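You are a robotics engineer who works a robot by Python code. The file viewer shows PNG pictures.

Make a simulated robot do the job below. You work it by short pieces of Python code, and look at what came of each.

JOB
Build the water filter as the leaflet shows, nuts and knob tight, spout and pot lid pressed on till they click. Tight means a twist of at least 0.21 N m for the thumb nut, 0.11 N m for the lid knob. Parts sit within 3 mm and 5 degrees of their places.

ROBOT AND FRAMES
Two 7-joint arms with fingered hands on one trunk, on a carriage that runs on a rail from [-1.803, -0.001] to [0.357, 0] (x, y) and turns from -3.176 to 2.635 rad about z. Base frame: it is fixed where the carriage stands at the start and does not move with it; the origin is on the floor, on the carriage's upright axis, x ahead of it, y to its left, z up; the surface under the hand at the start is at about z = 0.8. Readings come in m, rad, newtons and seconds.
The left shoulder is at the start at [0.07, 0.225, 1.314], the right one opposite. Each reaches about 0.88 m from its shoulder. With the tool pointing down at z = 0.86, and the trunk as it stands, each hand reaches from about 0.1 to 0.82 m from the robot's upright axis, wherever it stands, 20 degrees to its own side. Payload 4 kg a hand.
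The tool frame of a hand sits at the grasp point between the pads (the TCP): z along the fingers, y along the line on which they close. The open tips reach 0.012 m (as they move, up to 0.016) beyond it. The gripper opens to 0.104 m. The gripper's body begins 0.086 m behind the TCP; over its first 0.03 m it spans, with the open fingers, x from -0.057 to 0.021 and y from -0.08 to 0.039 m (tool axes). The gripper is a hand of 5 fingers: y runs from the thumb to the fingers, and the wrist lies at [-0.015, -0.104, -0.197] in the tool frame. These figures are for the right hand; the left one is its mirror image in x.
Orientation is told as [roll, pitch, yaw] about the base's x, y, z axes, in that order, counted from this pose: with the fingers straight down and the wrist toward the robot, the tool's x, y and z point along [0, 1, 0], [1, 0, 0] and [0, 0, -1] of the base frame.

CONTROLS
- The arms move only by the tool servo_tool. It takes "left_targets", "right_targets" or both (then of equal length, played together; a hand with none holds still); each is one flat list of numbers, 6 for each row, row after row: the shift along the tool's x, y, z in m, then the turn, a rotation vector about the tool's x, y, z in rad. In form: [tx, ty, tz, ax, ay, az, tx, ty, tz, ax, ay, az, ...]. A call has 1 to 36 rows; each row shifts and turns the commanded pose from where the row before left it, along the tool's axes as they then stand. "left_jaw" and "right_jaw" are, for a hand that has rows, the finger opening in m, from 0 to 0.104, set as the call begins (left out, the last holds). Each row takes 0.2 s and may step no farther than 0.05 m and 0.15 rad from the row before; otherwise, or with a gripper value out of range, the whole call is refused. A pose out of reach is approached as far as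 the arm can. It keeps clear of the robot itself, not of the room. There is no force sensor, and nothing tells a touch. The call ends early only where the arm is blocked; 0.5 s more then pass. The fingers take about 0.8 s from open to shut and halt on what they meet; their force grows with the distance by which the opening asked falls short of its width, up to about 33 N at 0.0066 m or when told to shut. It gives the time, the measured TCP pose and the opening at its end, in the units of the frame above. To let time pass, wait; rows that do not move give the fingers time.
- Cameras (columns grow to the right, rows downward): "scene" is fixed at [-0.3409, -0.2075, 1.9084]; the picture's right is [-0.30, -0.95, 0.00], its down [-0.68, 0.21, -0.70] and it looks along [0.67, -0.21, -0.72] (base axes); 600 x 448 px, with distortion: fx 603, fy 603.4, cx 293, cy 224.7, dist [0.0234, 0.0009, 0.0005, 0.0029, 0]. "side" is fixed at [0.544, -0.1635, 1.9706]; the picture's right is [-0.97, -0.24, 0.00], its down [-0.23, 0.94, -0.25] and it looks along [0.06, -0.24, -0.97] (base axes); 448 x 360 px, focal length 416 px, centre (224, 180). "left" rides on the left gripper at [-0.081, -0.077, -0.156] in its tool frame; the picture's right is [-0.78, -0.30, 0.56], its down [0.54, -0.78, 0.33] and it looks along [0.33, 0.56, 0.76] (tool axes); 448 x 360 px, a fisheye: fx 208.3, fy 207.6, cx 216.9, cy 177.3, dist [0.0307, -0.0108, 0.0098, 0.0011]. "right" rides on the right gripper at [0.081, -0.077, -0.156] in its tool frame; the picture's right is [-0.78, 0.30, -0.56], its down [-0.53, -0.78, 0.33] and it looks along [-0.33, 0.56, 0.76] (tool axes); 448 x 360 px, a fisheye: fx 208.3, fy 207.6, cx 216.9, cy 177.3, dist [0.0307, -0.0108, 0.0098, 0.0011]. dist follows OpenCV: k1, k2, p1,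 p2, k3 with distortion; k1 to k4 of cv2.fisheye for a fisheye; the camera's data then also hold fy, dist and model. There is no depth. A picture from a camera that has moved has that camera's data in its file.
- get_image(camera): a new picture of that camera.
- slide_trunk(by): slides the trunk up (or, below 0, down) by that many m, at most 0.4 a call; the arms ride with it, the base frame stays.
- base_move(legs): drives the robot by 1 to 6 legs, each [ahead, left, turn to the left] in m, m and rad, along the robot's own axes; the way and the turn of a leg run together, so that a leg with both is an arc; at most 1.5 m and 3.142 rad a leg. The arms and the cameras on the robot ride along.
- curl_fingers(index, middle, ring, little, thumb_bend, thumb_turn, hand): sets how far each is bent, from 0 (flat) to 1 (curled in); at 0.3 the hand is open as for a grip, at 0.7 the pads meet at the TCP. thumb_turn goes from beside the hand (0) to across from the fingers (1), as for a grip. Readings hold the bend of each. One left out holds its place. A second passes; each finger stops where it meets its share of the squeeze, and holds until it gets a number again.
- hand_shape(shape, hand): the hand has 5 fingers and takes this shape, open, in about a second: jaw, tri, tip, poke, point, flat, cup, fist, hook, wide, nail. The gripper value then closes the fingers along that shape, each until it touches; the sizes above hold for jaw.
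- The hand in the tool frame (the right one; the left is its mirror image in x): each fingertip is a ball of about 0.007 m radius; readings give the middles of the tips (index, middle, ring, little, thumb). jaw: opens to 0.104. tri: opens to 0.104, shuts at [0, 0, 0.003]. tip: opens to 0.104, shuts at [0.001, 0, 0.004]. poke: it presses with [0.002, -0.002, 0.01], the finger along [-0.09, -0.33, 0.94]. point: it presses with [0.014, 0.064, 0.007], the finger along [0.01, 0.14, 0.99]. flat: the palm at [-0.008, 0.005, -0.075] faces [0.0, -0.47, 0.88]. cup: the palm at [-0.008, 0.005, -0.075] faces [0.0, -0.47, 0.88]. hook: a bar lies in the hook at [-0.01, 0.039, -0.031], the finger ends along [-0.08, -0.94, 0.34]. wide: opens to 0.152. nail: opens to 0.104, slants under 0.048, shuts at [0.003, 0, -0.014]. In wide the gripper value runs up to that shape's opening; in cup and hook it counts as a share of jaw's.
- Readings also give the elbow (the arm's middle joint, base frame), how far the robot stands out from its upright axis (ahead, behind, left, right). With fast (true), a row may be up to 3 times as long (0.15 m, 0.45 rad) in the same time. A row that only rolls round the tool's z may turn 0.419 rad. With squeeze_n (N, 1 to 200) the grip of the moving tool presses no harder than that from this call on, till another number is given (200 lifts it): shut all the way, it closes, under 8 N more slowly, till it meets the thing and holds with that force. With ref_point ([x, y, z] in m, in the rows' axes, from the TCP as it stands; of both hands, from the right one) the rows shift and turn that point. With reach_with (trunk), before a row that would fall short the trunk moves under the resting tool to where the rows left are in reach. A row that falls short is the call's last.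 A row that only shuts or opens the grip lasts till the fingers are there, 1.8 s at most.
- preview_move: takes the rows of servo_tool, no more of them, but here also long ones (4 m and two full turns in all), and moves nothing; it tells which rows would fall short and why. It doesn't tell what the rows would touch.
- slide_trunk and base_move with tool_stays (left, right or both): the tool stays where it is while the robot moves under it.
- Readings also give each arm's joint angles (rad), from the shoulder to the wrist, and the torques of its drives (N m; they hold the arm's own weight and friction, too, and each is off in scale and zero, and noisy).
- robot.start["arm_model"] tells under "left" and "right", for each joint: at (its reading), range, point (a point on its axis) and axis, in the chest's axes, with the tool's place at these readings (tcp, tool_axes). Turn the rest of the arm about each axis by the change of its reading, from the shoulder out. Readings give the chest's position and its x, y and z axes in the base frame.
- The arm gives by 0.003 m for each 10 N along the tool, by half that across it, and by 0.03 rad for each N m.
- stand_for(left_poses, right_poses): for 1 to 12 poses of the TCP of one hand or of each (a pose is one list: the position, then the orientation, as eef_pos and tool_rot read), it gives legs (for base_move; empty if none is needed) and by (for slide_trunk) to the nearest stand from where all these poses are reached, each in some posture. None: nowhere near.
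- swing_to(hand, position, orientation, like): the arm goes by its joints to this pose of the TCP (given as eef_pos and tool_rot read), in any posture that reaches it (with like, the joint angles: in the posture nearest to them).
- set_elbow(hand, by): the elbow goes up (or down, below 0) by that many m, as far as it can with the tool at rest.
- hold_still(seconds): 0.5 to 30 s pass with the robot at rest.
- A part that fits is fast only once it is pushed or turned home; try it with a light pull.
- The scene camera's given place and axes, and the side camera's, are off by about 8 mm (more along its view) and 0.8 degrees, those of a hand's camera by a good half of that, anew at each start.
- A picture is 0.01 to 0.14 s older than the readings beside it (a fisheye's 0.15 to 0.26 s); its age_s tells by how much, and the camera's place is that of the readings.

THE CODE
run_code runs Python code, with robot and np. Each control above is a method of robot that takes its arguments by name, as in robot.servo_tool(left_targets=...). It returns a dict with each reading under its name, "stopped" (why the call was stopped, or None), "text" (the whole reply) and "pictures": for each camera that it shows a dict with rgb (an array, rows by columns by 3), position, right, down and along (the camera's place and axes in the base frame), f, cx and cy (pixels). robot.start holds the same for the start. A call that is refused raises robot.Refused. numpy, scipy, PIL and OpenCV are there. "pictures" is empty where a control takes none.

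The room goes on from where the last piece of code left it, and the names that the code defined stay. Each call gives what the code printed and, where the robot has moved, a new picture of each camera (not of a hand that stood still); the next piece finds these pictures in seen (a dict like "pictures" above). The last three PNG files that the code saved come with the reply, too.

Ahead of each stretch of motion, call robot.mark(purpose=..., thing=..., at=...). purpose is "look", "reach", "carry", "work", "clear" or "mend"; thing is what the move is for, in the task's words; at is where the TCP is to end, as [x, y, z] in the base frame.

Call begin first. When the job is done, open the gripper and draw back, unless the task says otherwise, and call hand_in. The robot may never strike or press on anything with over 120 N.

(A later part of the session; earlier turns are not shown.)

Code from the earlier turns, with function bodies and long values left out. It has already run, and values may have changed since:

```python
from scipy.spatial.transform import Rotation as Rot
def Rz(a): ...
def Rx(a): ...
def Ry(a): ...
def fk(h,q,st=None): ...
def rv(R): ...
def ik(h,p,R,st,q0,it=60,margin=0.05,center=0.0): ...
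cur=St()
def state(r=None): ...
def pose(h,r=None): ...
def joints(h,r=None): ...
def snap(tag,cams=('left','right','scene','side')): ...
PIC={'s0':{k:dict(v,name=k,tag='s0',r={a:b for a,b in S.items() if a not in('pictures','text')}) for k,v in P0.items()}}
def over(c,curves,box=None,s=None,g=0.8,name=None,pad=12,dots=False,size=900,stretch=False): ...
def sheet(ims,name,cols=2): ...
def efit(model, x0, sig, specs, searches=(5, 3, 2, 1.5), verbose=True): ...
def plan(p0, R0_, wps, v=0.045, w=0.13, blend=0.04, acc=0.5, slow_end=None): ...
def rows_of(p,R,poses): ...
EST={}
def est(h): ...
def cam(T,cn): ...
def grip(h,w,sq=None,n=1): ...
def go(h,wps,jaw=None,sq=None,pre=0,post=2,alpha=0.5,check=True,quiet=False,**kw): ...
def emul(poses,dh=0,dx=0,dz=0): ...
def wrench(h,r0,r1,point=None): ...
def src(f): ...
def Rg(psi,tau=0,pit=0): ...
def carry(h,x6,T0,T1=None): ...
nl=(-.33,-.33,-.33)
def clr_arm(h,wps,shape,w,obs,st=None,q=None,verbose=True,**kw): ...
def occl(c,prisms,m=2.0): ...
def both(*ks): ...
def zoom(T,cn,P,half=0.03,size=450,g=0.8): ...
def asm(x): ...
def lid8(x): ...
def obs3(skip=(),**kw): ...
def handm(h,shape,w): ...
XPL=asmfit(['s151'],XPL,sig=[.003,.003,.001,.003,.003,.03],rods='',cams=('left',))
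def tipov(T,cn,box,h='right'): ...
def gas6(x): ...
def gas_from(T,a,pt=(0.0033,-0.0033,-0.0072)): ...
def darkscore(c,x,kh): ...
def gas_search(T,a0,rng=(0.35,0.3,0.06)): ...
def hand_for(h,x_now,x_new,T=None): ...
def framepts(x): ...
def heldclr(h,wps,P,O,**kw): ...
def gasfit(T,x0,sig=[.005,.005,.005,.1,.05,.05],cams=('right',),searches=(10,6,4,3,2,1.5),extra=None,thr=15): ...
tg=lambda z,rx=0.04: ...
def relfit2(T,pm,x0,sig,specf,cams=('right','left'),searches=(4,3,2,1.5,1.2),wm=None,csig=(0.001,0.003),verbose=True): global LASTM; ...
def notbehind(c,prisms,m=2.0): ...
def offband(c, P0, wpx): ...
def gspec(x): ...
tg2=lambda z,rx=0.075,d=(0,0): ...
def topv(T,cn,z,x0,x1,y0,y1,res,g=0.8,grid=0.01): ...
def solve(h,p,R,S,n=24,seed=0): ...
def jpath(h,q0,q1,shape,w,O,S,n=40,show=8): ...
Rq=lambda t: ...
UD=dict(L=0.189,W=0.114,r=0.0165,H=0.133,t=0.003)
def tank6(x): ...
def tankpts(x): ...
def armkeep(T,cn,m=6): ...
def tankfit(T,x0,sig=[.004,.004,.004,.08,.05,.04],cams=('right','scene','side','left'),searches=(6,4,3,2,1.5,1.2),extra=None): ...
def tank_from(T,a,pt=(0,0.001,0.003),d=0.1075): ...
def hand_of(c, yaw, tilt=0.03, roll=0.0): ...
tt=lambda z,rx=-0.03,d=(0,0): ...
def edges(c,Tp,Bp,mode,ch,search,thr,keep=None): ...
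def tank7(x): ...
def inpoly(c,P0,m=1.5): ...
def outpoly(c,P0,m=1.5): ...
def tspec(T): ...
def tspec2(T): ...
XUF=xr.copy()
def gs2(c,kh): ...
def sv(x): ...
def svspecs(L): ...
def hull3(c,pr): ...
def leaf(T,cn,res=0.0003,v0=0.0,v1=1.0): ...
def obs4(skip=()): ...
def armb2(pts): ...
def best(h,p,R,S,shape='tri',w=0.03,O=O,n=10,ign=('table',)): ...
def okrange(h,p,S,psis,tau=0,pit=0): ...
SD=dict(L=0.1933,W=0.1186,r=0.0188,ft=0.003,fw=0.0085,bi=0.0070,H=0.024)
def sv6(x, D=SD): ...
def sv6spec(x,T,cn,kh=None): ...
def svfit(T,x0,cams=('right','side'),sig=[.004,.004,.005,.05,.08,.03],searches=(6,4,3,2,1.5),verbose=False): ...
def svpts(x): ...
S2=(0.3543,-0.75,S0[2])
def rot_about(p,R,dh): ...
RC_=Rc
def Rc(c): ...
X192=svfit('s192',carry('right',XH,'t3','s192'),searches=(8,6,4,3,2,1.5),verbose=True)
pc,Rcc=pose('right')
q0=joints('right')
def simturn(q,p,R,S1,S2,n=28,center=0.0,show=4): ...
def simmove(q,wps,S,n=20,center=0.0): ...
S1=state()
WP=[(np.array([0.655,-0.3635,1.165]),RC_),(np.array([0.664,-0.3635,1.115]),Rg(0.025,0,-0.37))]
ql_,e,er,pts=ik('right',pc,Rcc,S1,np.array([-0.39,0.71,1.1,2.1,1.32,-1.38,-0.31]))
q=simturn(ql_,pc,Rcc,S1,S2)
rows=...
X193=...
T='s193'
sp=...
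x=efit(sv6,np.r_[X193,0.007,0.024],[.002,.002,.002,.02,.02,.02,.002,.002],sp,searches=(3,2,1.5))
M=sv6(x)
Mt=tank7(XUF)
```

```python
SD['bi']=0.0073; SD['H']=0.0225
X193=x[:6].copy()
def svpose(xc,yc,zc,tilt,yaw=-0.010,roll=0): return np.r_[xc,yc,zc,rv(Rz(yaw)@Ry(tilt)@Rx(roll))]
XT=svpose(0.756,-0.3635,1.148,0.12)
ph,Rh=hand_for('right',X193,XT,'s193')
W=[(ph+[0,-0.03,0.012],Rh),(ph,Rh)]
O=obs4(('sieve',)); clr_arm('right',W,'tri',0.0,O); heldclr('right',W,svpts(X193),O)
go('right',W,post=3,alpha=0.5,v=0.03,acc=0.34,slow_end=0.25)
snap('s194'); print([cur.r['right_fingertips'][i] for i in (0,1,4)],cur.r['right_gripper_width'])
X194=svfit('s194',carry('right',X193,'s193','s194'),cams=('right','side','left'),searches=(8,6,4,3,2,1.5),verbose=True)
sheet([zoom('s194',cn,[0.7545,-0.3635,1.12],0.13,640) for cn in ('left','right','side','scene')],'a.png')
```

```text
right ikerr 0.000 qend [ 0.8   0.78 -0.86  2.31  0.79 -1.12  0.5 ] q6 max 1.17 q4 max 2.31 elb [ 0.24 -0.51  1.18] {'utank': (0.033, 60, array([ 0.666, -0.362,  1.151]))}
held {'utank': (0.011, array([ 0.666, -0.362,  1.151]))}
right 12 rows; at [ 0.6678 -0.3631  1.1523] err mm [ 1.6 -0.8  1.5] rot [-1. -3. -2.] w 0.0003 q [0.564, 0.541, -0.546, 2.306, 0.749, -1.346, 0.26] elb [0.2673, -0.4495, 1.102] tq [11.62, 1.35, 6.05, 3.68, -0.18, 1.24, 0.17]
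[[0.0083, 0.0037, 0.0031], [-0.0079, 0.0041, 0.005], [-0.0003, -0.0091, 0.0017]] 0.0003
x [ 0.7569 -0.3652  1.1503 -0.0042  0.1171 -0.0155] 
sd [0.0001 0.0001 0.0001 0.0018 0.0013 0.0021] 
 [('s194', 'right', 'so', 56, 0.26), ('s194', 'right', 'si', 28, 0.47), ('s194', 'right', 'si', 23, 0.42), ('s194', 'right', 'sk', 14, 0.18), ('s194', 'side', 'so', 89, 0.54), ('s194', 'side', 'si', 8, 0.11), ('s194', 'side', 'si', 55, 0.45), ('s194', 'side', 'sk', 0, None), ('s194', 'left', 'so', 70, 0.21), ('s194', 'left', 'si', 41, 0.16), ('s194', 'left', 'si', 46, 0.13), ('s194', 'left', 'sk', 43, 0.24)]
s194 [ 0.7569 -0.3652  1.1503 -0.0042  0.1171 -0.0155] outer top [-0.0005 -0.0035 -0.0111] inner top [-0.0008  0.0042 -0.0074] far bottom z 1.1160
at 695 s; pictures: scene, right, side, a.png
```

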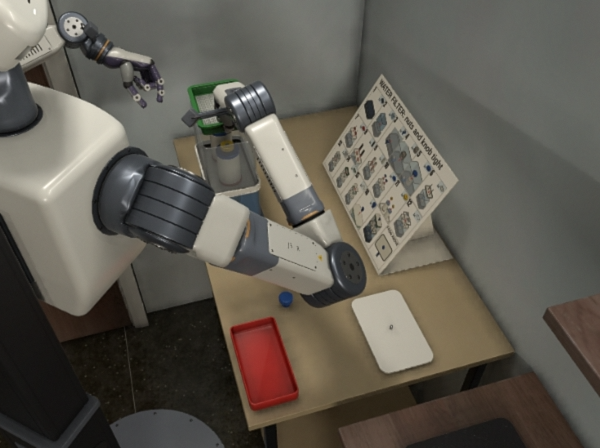

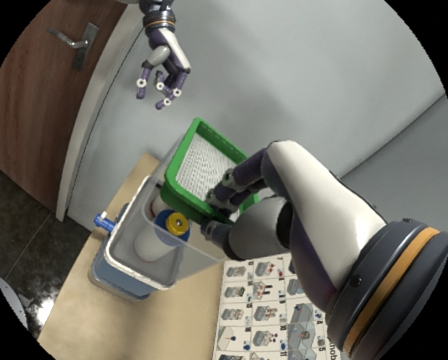

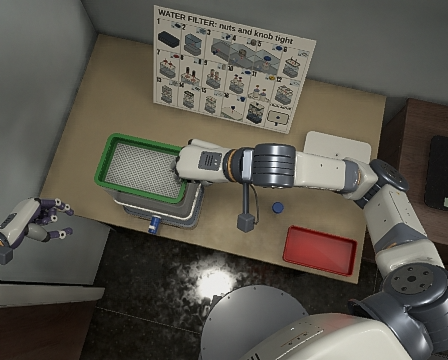

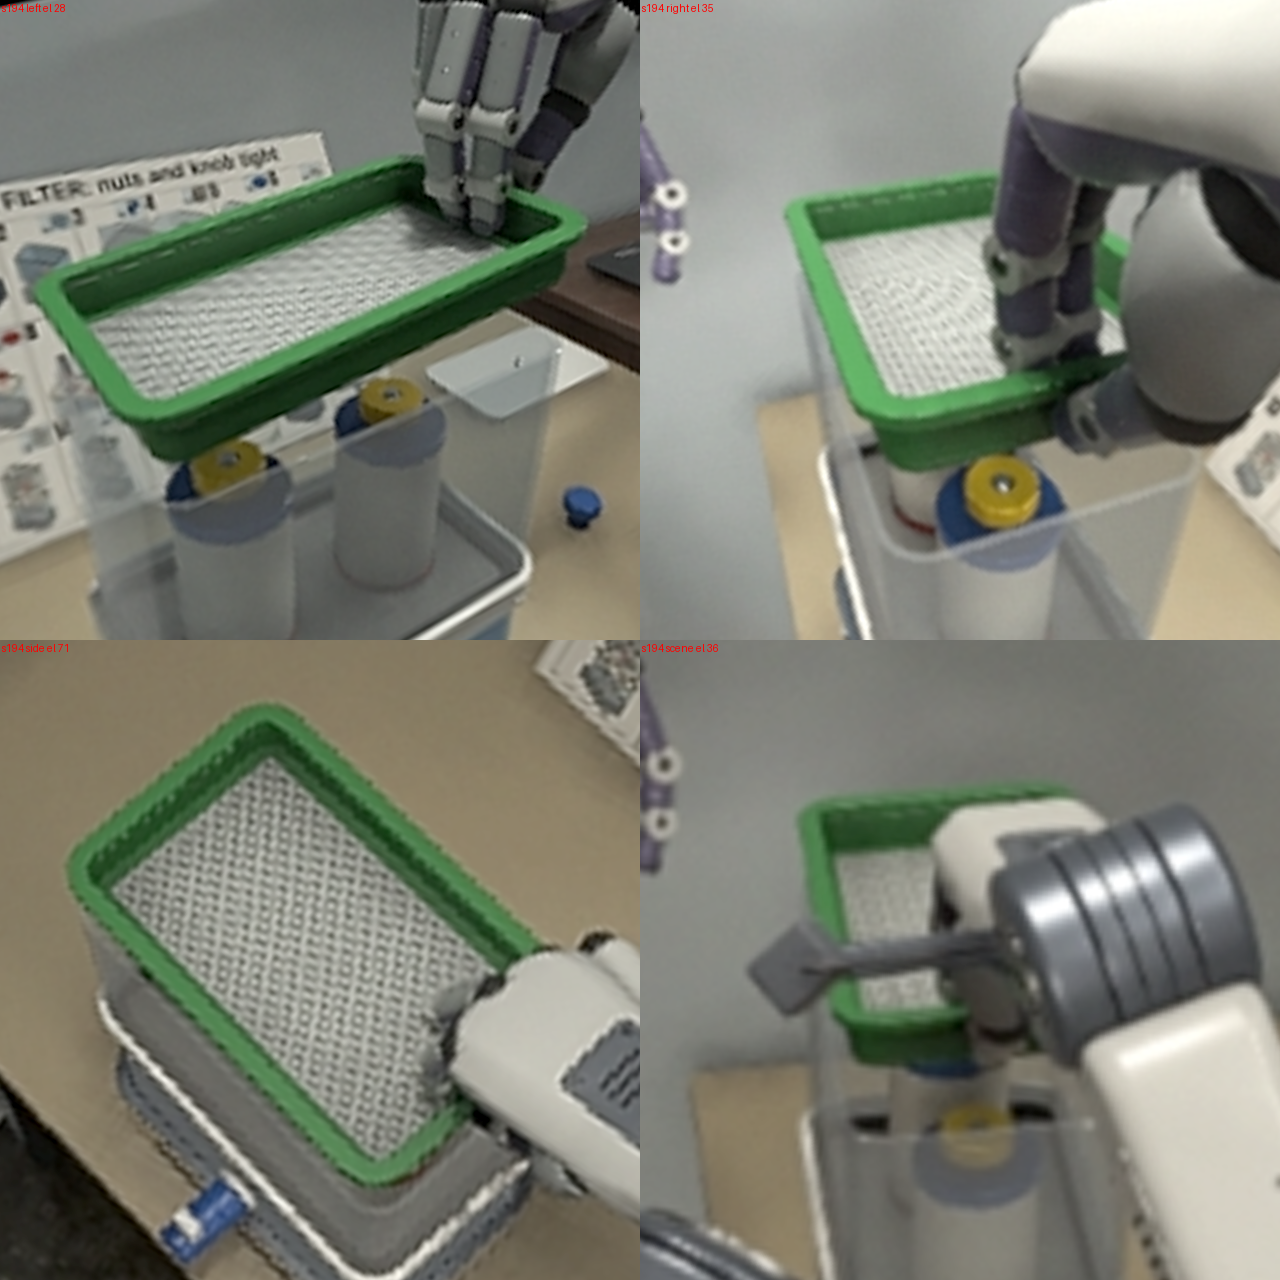

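```python
WM={**asm(XPL),**tank7(XUF)}
def svrel(T,x0,cams=('right','left','side'),verbose=True):
    x=np.array(x0)
    def f(c,kh):
        cn=c['name']; kh=armkeep(T,cn,3); Mk=sv6(x); free=both(kh,outpoly(c,hull3(c,Mk['so']),2),outpoly(c,hull3(c,Mk['sk']),2))
        ks=both(free,occl(c,[WM[k] for k in('sA','sB','kA','kB')],1.5)); out=outpoly(c,WM['wo'][0],2)
        sp=[('wo','top','lum',8,ks),('kA','sil','bn',10,free),('kB','sil','bn',10,free),('m','top','ridge',4,both(ks,out))]
        if cn!='side': sp+=[('wi','topfar',nl,8,ks)]
        return sp+[s_[1:] for s_ in sv6spec(x,T,cn)]
    for k in range(2): x=relfit2(T,sv6,x,[.003,.003,.003,.03,.03,.03],f,cams=cams,searches=(4,3,2,1.5) if k==0 else (2,1.5),wm=WM,verbose=verbose and k==1)
    R_=Rot.from_rotvec(x[3:]).as_matrix(); Rt=Rot.from_rotvec(XUF[3:]).as_matrix(); top_=XUF[:3]+Rt@[0,0,UD['H']]
    a=SD['L']/2-SD['bi']
    for nm,k in (('far bottom',[a,0,-SD['H']]),('far top',[a,0,-0.003]),('near bottom',[-a,0,-SD['H']]),('near top',[-a,0,-0.003])):
        v=(x[:3]+R_@k-top_)@Rt; print(nm,'gap to end wall %.1f'%(1000*(0.0915-abs(v[0]))),'lateral %.1f'%(1000*v[1]),'above rim %.1f'%(1000*v[2]))
    print(np.round(x,4)); return x
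X194r=svrel('s194',X194)
sheet([over(cam('s194',cn),[LASTM[k+'@'+cn][i] for k,i in (('m',0),('so',0),('skb',1),('wo',0))],size=950) for cn in ('left','right')],'a.png')
```

```text
x [ 0.7564 -0.3644  1.1498 -0.0051  0.1196 -0.0255 -0.0007 -0.0014  0.0009  0.0018 -0.0023 -0.0003  0.0006 -0.0004 -0.0002 -0.0022  0.0004  0.0011  0.0002  0.0008  0.0004  0.0001  0.0002 -0.0008] 
sd [0.0003 0.0002 0.0003 0.0027 0.0019 0.0022 0.0005 0.0005 0.0005 0.0016 0.0015 0.0019 0.0005 0.0006 0.0006 0.0017 0.0015 0.0019 0.0009 0.0009 0.0008 0.001  0.0011 0.0021] 
 [('s194', 'right', 'wo@right', 49, 0.2), ('s194', 'right', 'kA@right', 0, None), ('s194', 'right', 'kB@right', 19, 0.52), ('s194', 'right', 'm@right', 12, 0.28), ('s194', 'right', 'wi@right', 17, 0.41), ('s194', 'right', 'so@right', 56, 0.1), ('s194', 'right', 'si@right', 28, 0.22), ('s194', 'right', 'si@right', 22, 0.14), ('s194', 'right', 'sk@right', 13, 0.19), ('s194', 'left', 'wo@left', 50, 0.07), ('s194', 'left', 'kA@left', 7, 0.33), ('s194', 'left', 'kB@left', 11, 0.42), ('s194', 'left', 'm@left', 10, 0.29), ('s194', 'left', 'wi@left', 25, 0.4), ('s194', 'left', 'so@left', 69, 0.12), ('s194', 'left', 'si@left', 41, 0.14), ('s194', 'left', 'si@left', 46, 0.18), ('s194', 'left', 'sk@left', 42, 0.21), ('s194', 'side', 'wo@side', 57, 0.19), ('s194', 'side', 'kA@side', 0, None), ('s194', 'side', 'kB@side', 0, None), ('s194', 'side', 'm@side', 3, 0.22), ('s194', 'side', 'so@side', 90, 0.09), ('s194', 'side', 'si@side', 9, 0.11), ('s194', 'side', 'si@side', 54, 0.11), ('s194', 'side', 'sk@side', 0, None)]
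far bottom gap to end wall 3.4 lateral -2.5 above rim 12.1
far top gap to end wall 1.1 lateral -2.4 above rim 31.4
near bottom gap to end wall 2.2 lateral 0.3 above rim 33.6
near top gap to end wall 4.6 lateral 0.4 above rim 52.9
[ 0.7564 -0.3644  1.1498 -0.0051  0.1196 -0.0255]
at 695 s; pictures: a.png
```

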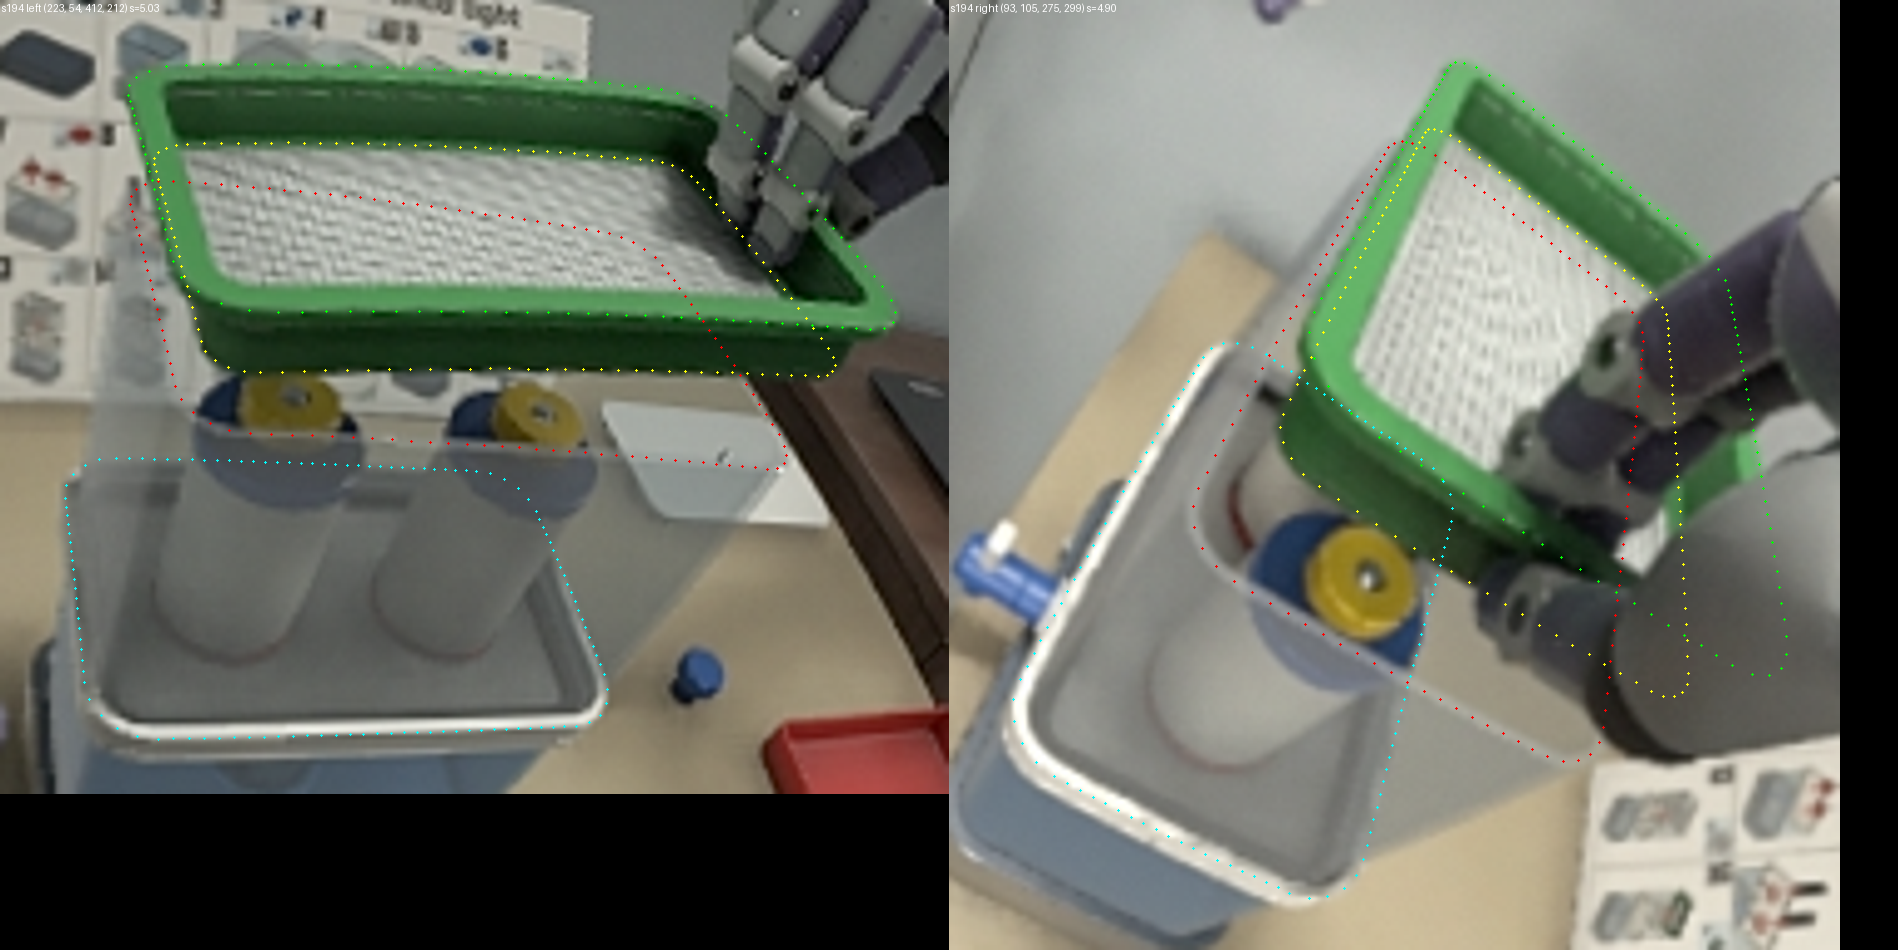

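```python
XT=svpose(0.7558,-0.3635,1.1047+0.003+0.010+0.010,0.112,yaw=-0.0103)
ph,Rh=hand_for('right',X194r,XT,'s194')
p,R=est('right')
r194=cur.r
go('right',[(np.r_[ph[:2],p[2]-0.006],Rh),(ph,Rh)],post=3,alpha=0,v=0.006,w=0.03,blend=0.003)
snap('s195'); print([cur.r['right_fingertips'][i] for i in (0,1,4)],cur.r['right_gripper_width'])
X195=svrel('s195',carry('right',X194r,'s194','s195'),verbose=False)
sheet([zoom('s195',cn,[0.7545,-0.3635,1.11],0.12,800) for cn in ('left','right')],'a.png')
```

```text
right 8 rows; at [ 0.6672 -0.3641  1.1275] err mm [ 0.8 -1.  -1.2] rot [-2.  1.  1.] w 0.0003 q [0.497, 0.564, -0.552, 2.286, 0.742, -1.264, 0.211] elb [0.2479, -0.4441, 1.0966] tq [11.31, 1.8, 5.79, 4.48, -0.24, 1.2, 0.19]
[[0.0083, 0.0037, 0.0031], [-0.0079, 0.0041, 0.005], [-0.0003, -0.0091, 0.0017]] 0.0003
far bottom gap to end wall 4.4 lateral -0.3 above rim -10.2
far top gap to end wall 2.2 lateral -0.2 above rim 9.1
near bottom gap to end wall 1.0 lateral -0.9 above rim 9.9
near top gap to end wall 3.2 lateral -0.8 above rim 29.3
[ 0.7551 -0.364   1.1269 -0.0005  0.1118 -0.0068]
at 697 s; pictures: scene, right, side, a.png
```

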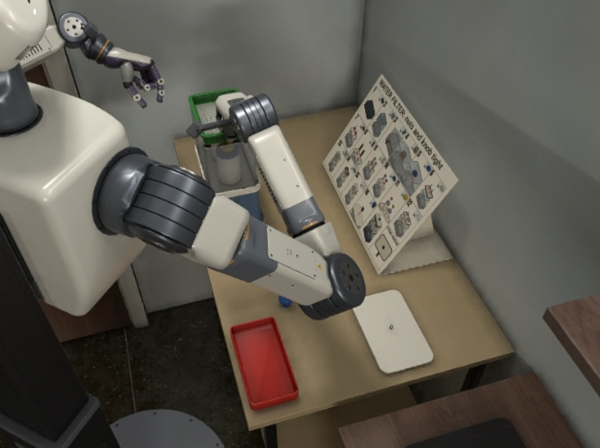

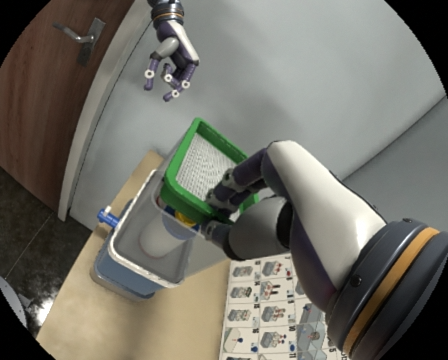

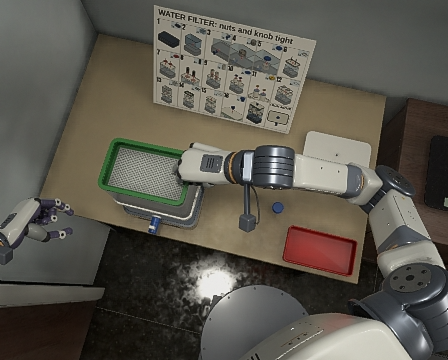

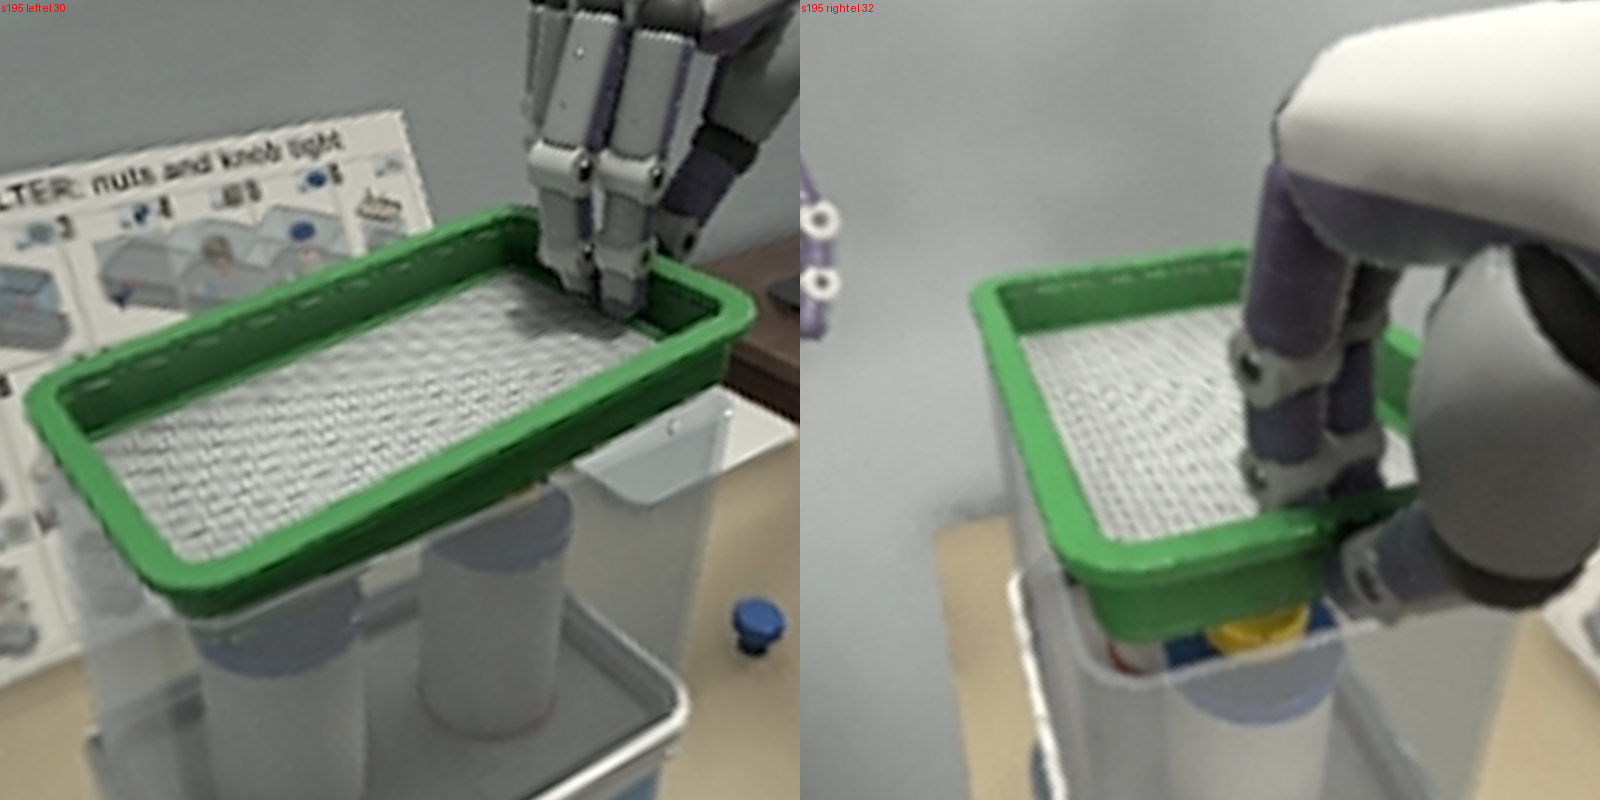

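```python
p,R=est('right')
go('right',[(p+[0.0012,0.0006,-0.0105],R)],post=3,alpha=0,v=0.004)
snap('s196'); print([cur.r['right_fingertips'][i] for i in (0,1,4)],cur.r['right_gripper_width'],wrench('right',PIC['s195']['right']['r'],cur.r))
X196=svrel('s196',carry('right',X195,'s195','s196'),verbose=False)
sheet([zoom('s196','left',[0.7545,-0.3635,1.11],0.12,800),zoom('s196','right',[0.665,-0.34,1.11],0.05,800)],'a.png')
```

```text
right 7 rows; at [ 0.6673 -0.3632  1.1187] err mm [-0.3 -0.8  0.5] rot [-1.  1.  1.] w 0.0004 q [0.475, 0.565, -0.559, 2.278, 0.726, -1.237, 0.201] elb [0.2445, -0.4413, 1.0887] tq [10.33, 1.93, 5.35, 4.56, -0.22, 1.09, 0.2]
[[0.0083, 0.0037, 0.0031], [-0.0092, 0.0042, 0.0042], [-0.0003, -0.0091, 0.0017]] 0.0004 [-0.36  0.66 -1.14 -0.06 -0.11 -0.09]
far bottom gap to end wall 3.5 lateral -1.1 above rim -17.3
far top gap to end wall 1.5 lateral -1.1 above rim 2.1
near bottom gap to end wall 1.8 lateral -0.4 above rim 0.9
near top gap to end wall 3.8 lateral -0.4 above rim 20.3
[ 0.7558 -0.3642  1.1189  0.0003  0.1013 -0.0142]
at 698 s; pictures: scene, right, side, a.png
```

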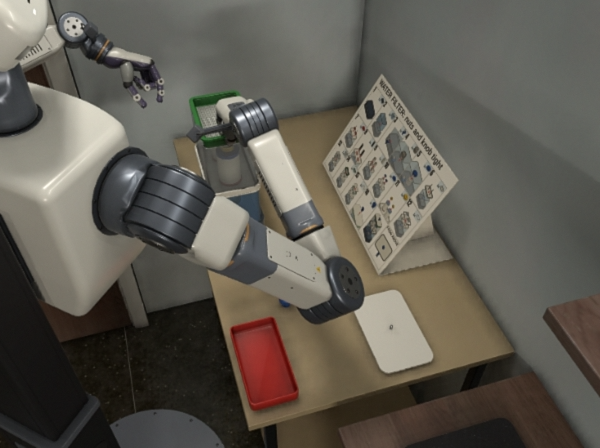

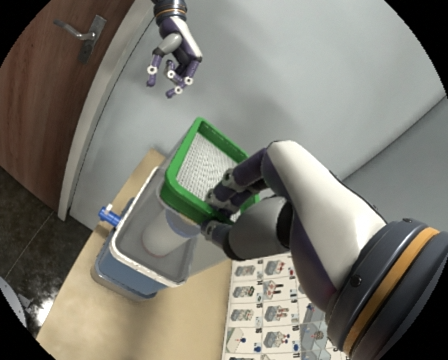

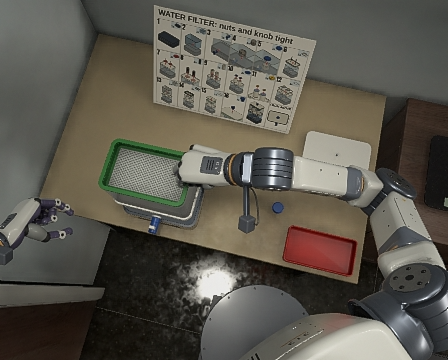

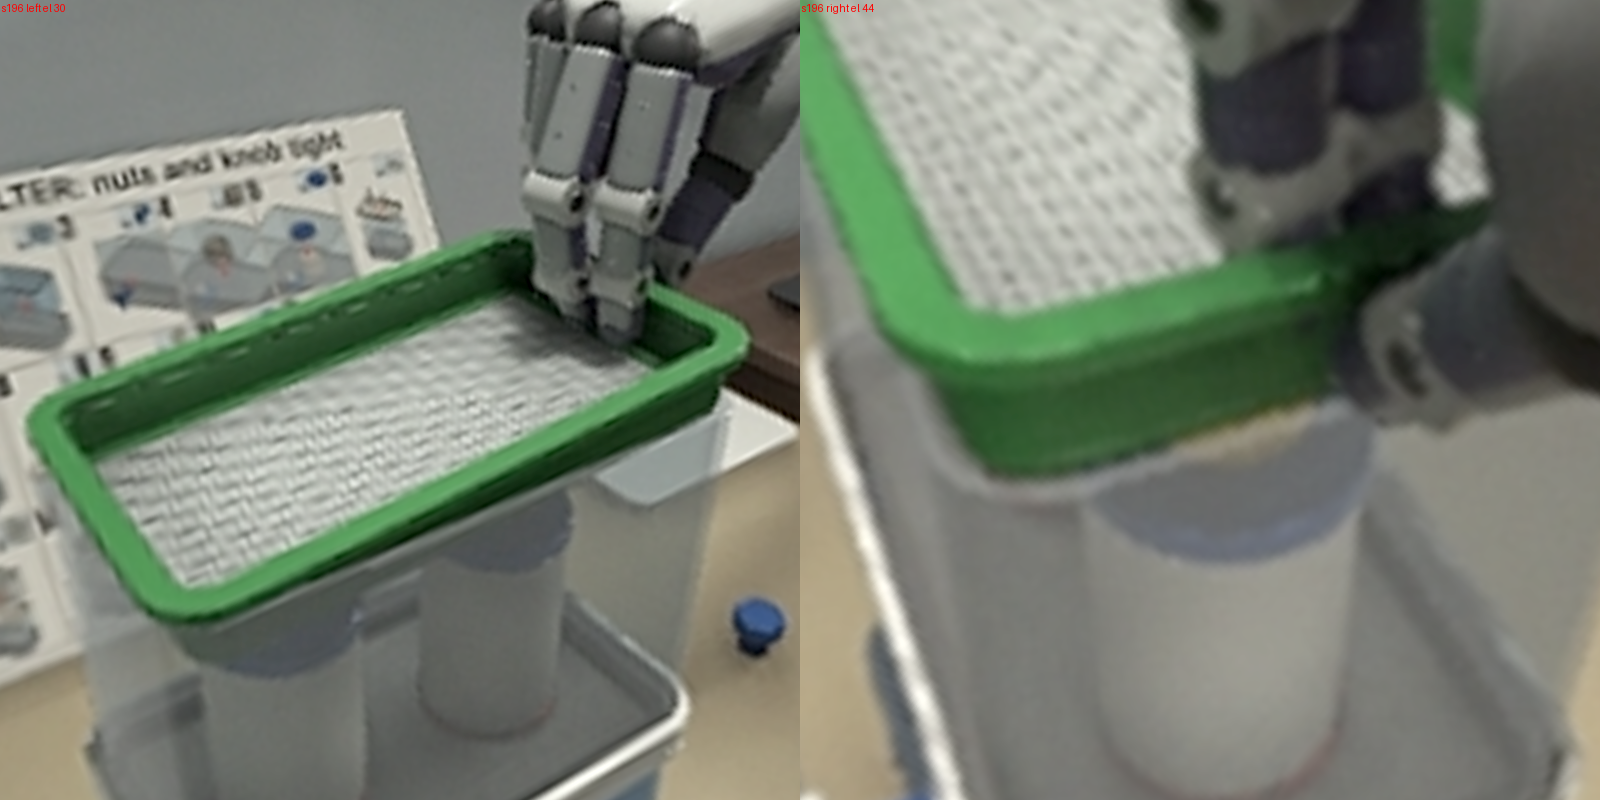

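```python
p,R=est('right')
go('right',[(p+[0.0003,0.0003,-0.002],R)],post=1,alpha=0,v=0.004)
grip('right',0.012,n=2)
grip('right',0.03,n=3)
snap('s197')
sheet([zoom('s197','left',[0.7545,-0.3635,1.11],0.12,800),zoom('s197','right',[0.70,-0.35,1.11],0.09,800)],'a.png')
```

```text
right 3 rows; at [ 0.6669 -0.3625  1.1176] err mm [-1.1 -0.3  1.4] rot [-2.  1.  1.] w 0.0004 q [0.471, 0.564, -0.562, 2.279, 0.719, -1.236, 0.202] elb [0.2451, -0.442, 1.0902] tq [10.18, 0.76, 4.56, 3.77, -0.26, 1.13, 0.32]
right grip w 0.0122 tips [[0.0094, 0.0092, 0.0029], [-0.0078, 0.0093, 0.0038], [-0.0249, -0.0038, -0.0644], [-0.0372, -0.0057, -0.0702], [0.0008, -0.0165, 0.0018]] bend [0.69, 0.69, 1.0, 1.0, 0.62, 1.0] pos [0.6679, -0.3607, 1.1164] None
right grip w 0.0307 tips [[0.0088, 0.0224, 0.0047], [-0.009, 0.022, 0.0031], [-0.0247, -0.0074, -0.0559], [-0.0359, -0.0078, -0.0628], [-0.0002, -0.0218, 0.0027]] bend [0.59, 0.59, 0.96, 0.97, 0.59, 1.0] pos [0.668, -0.3608, 1.1168] None
at 701 s; pictures: scene, right, side, a.png
```

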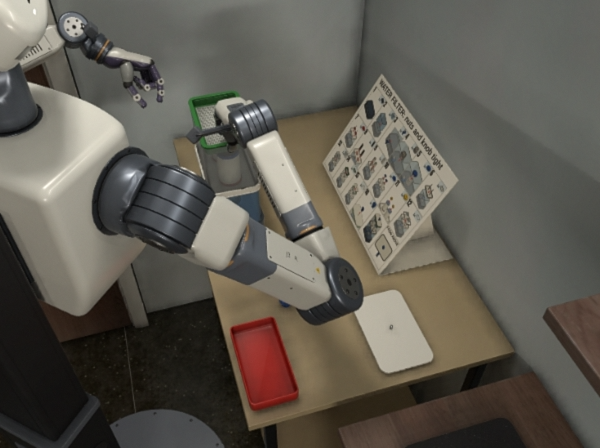

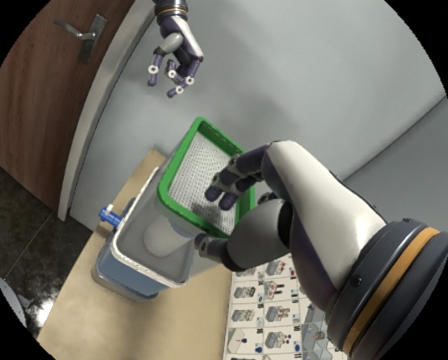

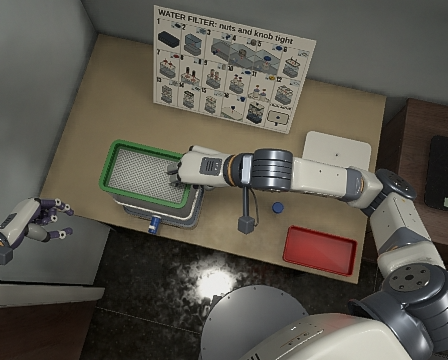

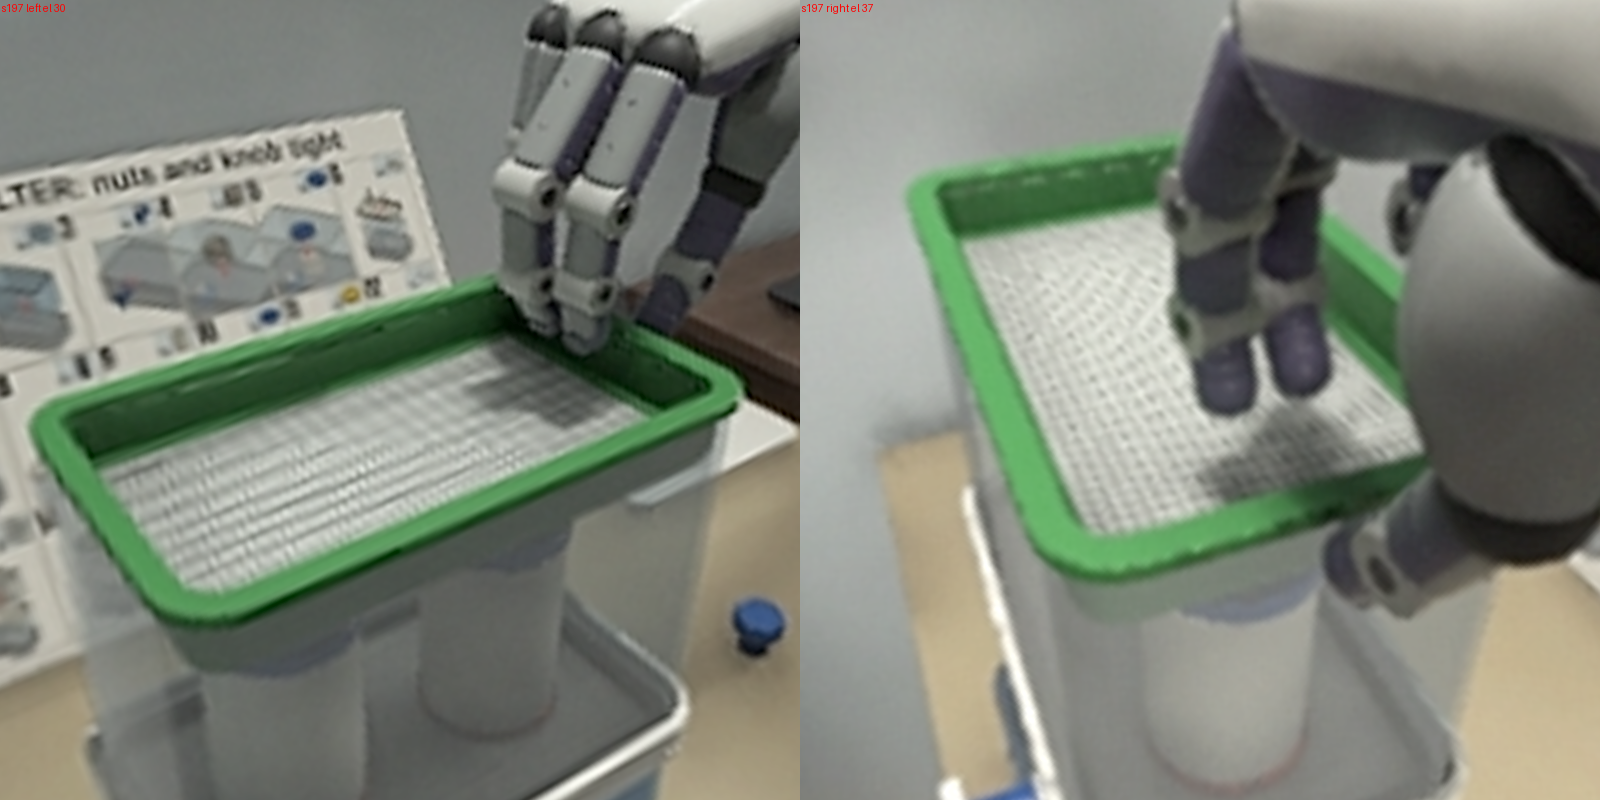

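```python
X197=svrel('s197',np.r_[0.7555,-0.364,1.109,0,0,-0.012],verbose=False)
PL=np.array([0.3068,-0.6152,0.815])
cand=[]
for T in PIC:
    for cn in ('left','right'):
        if cn in PIC[T]:
            try: c_=cam(T,cn)
            except Exception as e: continue
            d=PL-c_['position']; L=np.linalg.norm(d); ca=d@c_['along']/L
            if ca>0.55: cand.append((round(float(L),3),T,cn,round(float(ca),2),int(np.degrees(np.arcsin(-d[2]/L)))))
cand=sorted(cand); print(cand[:30])
sel=[];last=None
for L,T,cn,ca,el in cand:
    if last is None or abs(L-last)>0.008: sel.append((T,cn)); last=L
    if len(sel)==12: break
sheet([zoom(T,cn,PL,0.11,480) for T,cn in sel],'a.png',cols=4)
sheet([zoom(T,cn,PL+[0,0,0.003],0.02,480) for T,cn in sel],'b.png',cols=4)
for T in ('s46','s47','s48','s49','s50','s51','s52'):
    if T in PIC:
        r=list(PIC[T].values())[0]['r']; print(T,[(r[h+'_shape'],r[h+'_gripper_width'],r[h+'_eef_pos']) for h in ('left','right')])
```

```text
far bottom gap to end wall 1.9 lateral 0.9 above rim -17.8
far top gap to end wall 1.9 lateral 0.9 above rim 1.7
near bottom gap to end wall 2.4 lateral -0.7 above rim -17.5
near top gap to end wall 2.4 lateral -0.7 above rim 2.0
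[ 0.7546 -0.3633  1.1095 -0.0019  0.0009 -0.0015]
[(0.195, 's164', 'right', 0.83, 48), (0.245, 's155', 'right', 0.97, 38), (0.252, 's156', 'right', 0.98, 41), (0.27, 's106', 'right', 0.78, 41), (0.27, 's152', 'right', 0.98, 38), (0.27, 's153', 'right', 0.98, 38), (0.27, 's154', 'right', 0.98, 38), (0.274, 's107', 'right', 0.77, 40), (0.275, 's157', 'right', 0.99, 46), (0.275, 's158', 'right', 0.99, 46), (0.275, 's159', 'right', 0.99, 46), (0.275, 's160', 'right', 0.99, 46), (0.29, 's151', 'right', 0.99, 42), (0.292, 's173', 'right', 0.77, 75), (0.292, 's174', 'right', 0.77, 75), (0.297, 's172', 'right', 0.77, 75), (0.321, 's78', 'right', 0.67, 39), (0.344, 's77', 'right', 0.69, 43), (0.409, 's101', 'right', 0.7, 22), (0.412, 's102', 'right', 0.71, 22), (0.43, 's16', 'right', 0.96, 60), (0.43, 's17', 'right', 0.96, 59), (0.43, 's19', 'right', 0.96, 59), (0.467, 's95', 'right', 0.63, 16), (0.471, 's1', 'right', 0.98, 61), (0.471, 's2', 'right', 0.98, 61), (0.474, 's96', 'right', 0.66, 19), (0.477, 's129', 'right', 0.86, 21), (0.477, 's94', 'right', 0.67, 20), (0.483, 's130', 'right', 0.87, 22)]
s46 [('tri', 0.0368, [0.7508, -0.3643, 0.8958]), ('tri', 0.0418, [0.5714, -0.2988, 0.9492])]
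s47 [('tri', 0.0377, [0.7517, -0.3652, 0.8943]), ('tri', 0.0418, [0.5706, -0.2984, 0.9502])]
s48 [('tri', 0.0367, [0.7505, -0.3649, 0.9007]), ('tri', 0.0418, [0.5713, -0.3007, 0.9505])]
s49 [('tri', 0.0624, [0.8377, -0.3703, 1.0017]), ('tri', 0.0418, [0.571, -0.3006, 0.9501])]
s50 [('tri', 0.1013, [0.9831, -0.4459, 0.9089]), ('tri', 0.0418, [0.571, -0.3006, 0.9501])]
s51 [('tri', 0.0891, [0.9834, -0.4723, 0.8976]), ('tri', 0.0418, [0.5713, -0.3008, 0.9501])]
s52 [('tri', 0.0891, [0.9833, -0.4724, 0.8974]), ('tri', 0.0418, [0.5713, -0.3009, 0.95])]
at 701 s; pictures: a.png, b.png
```

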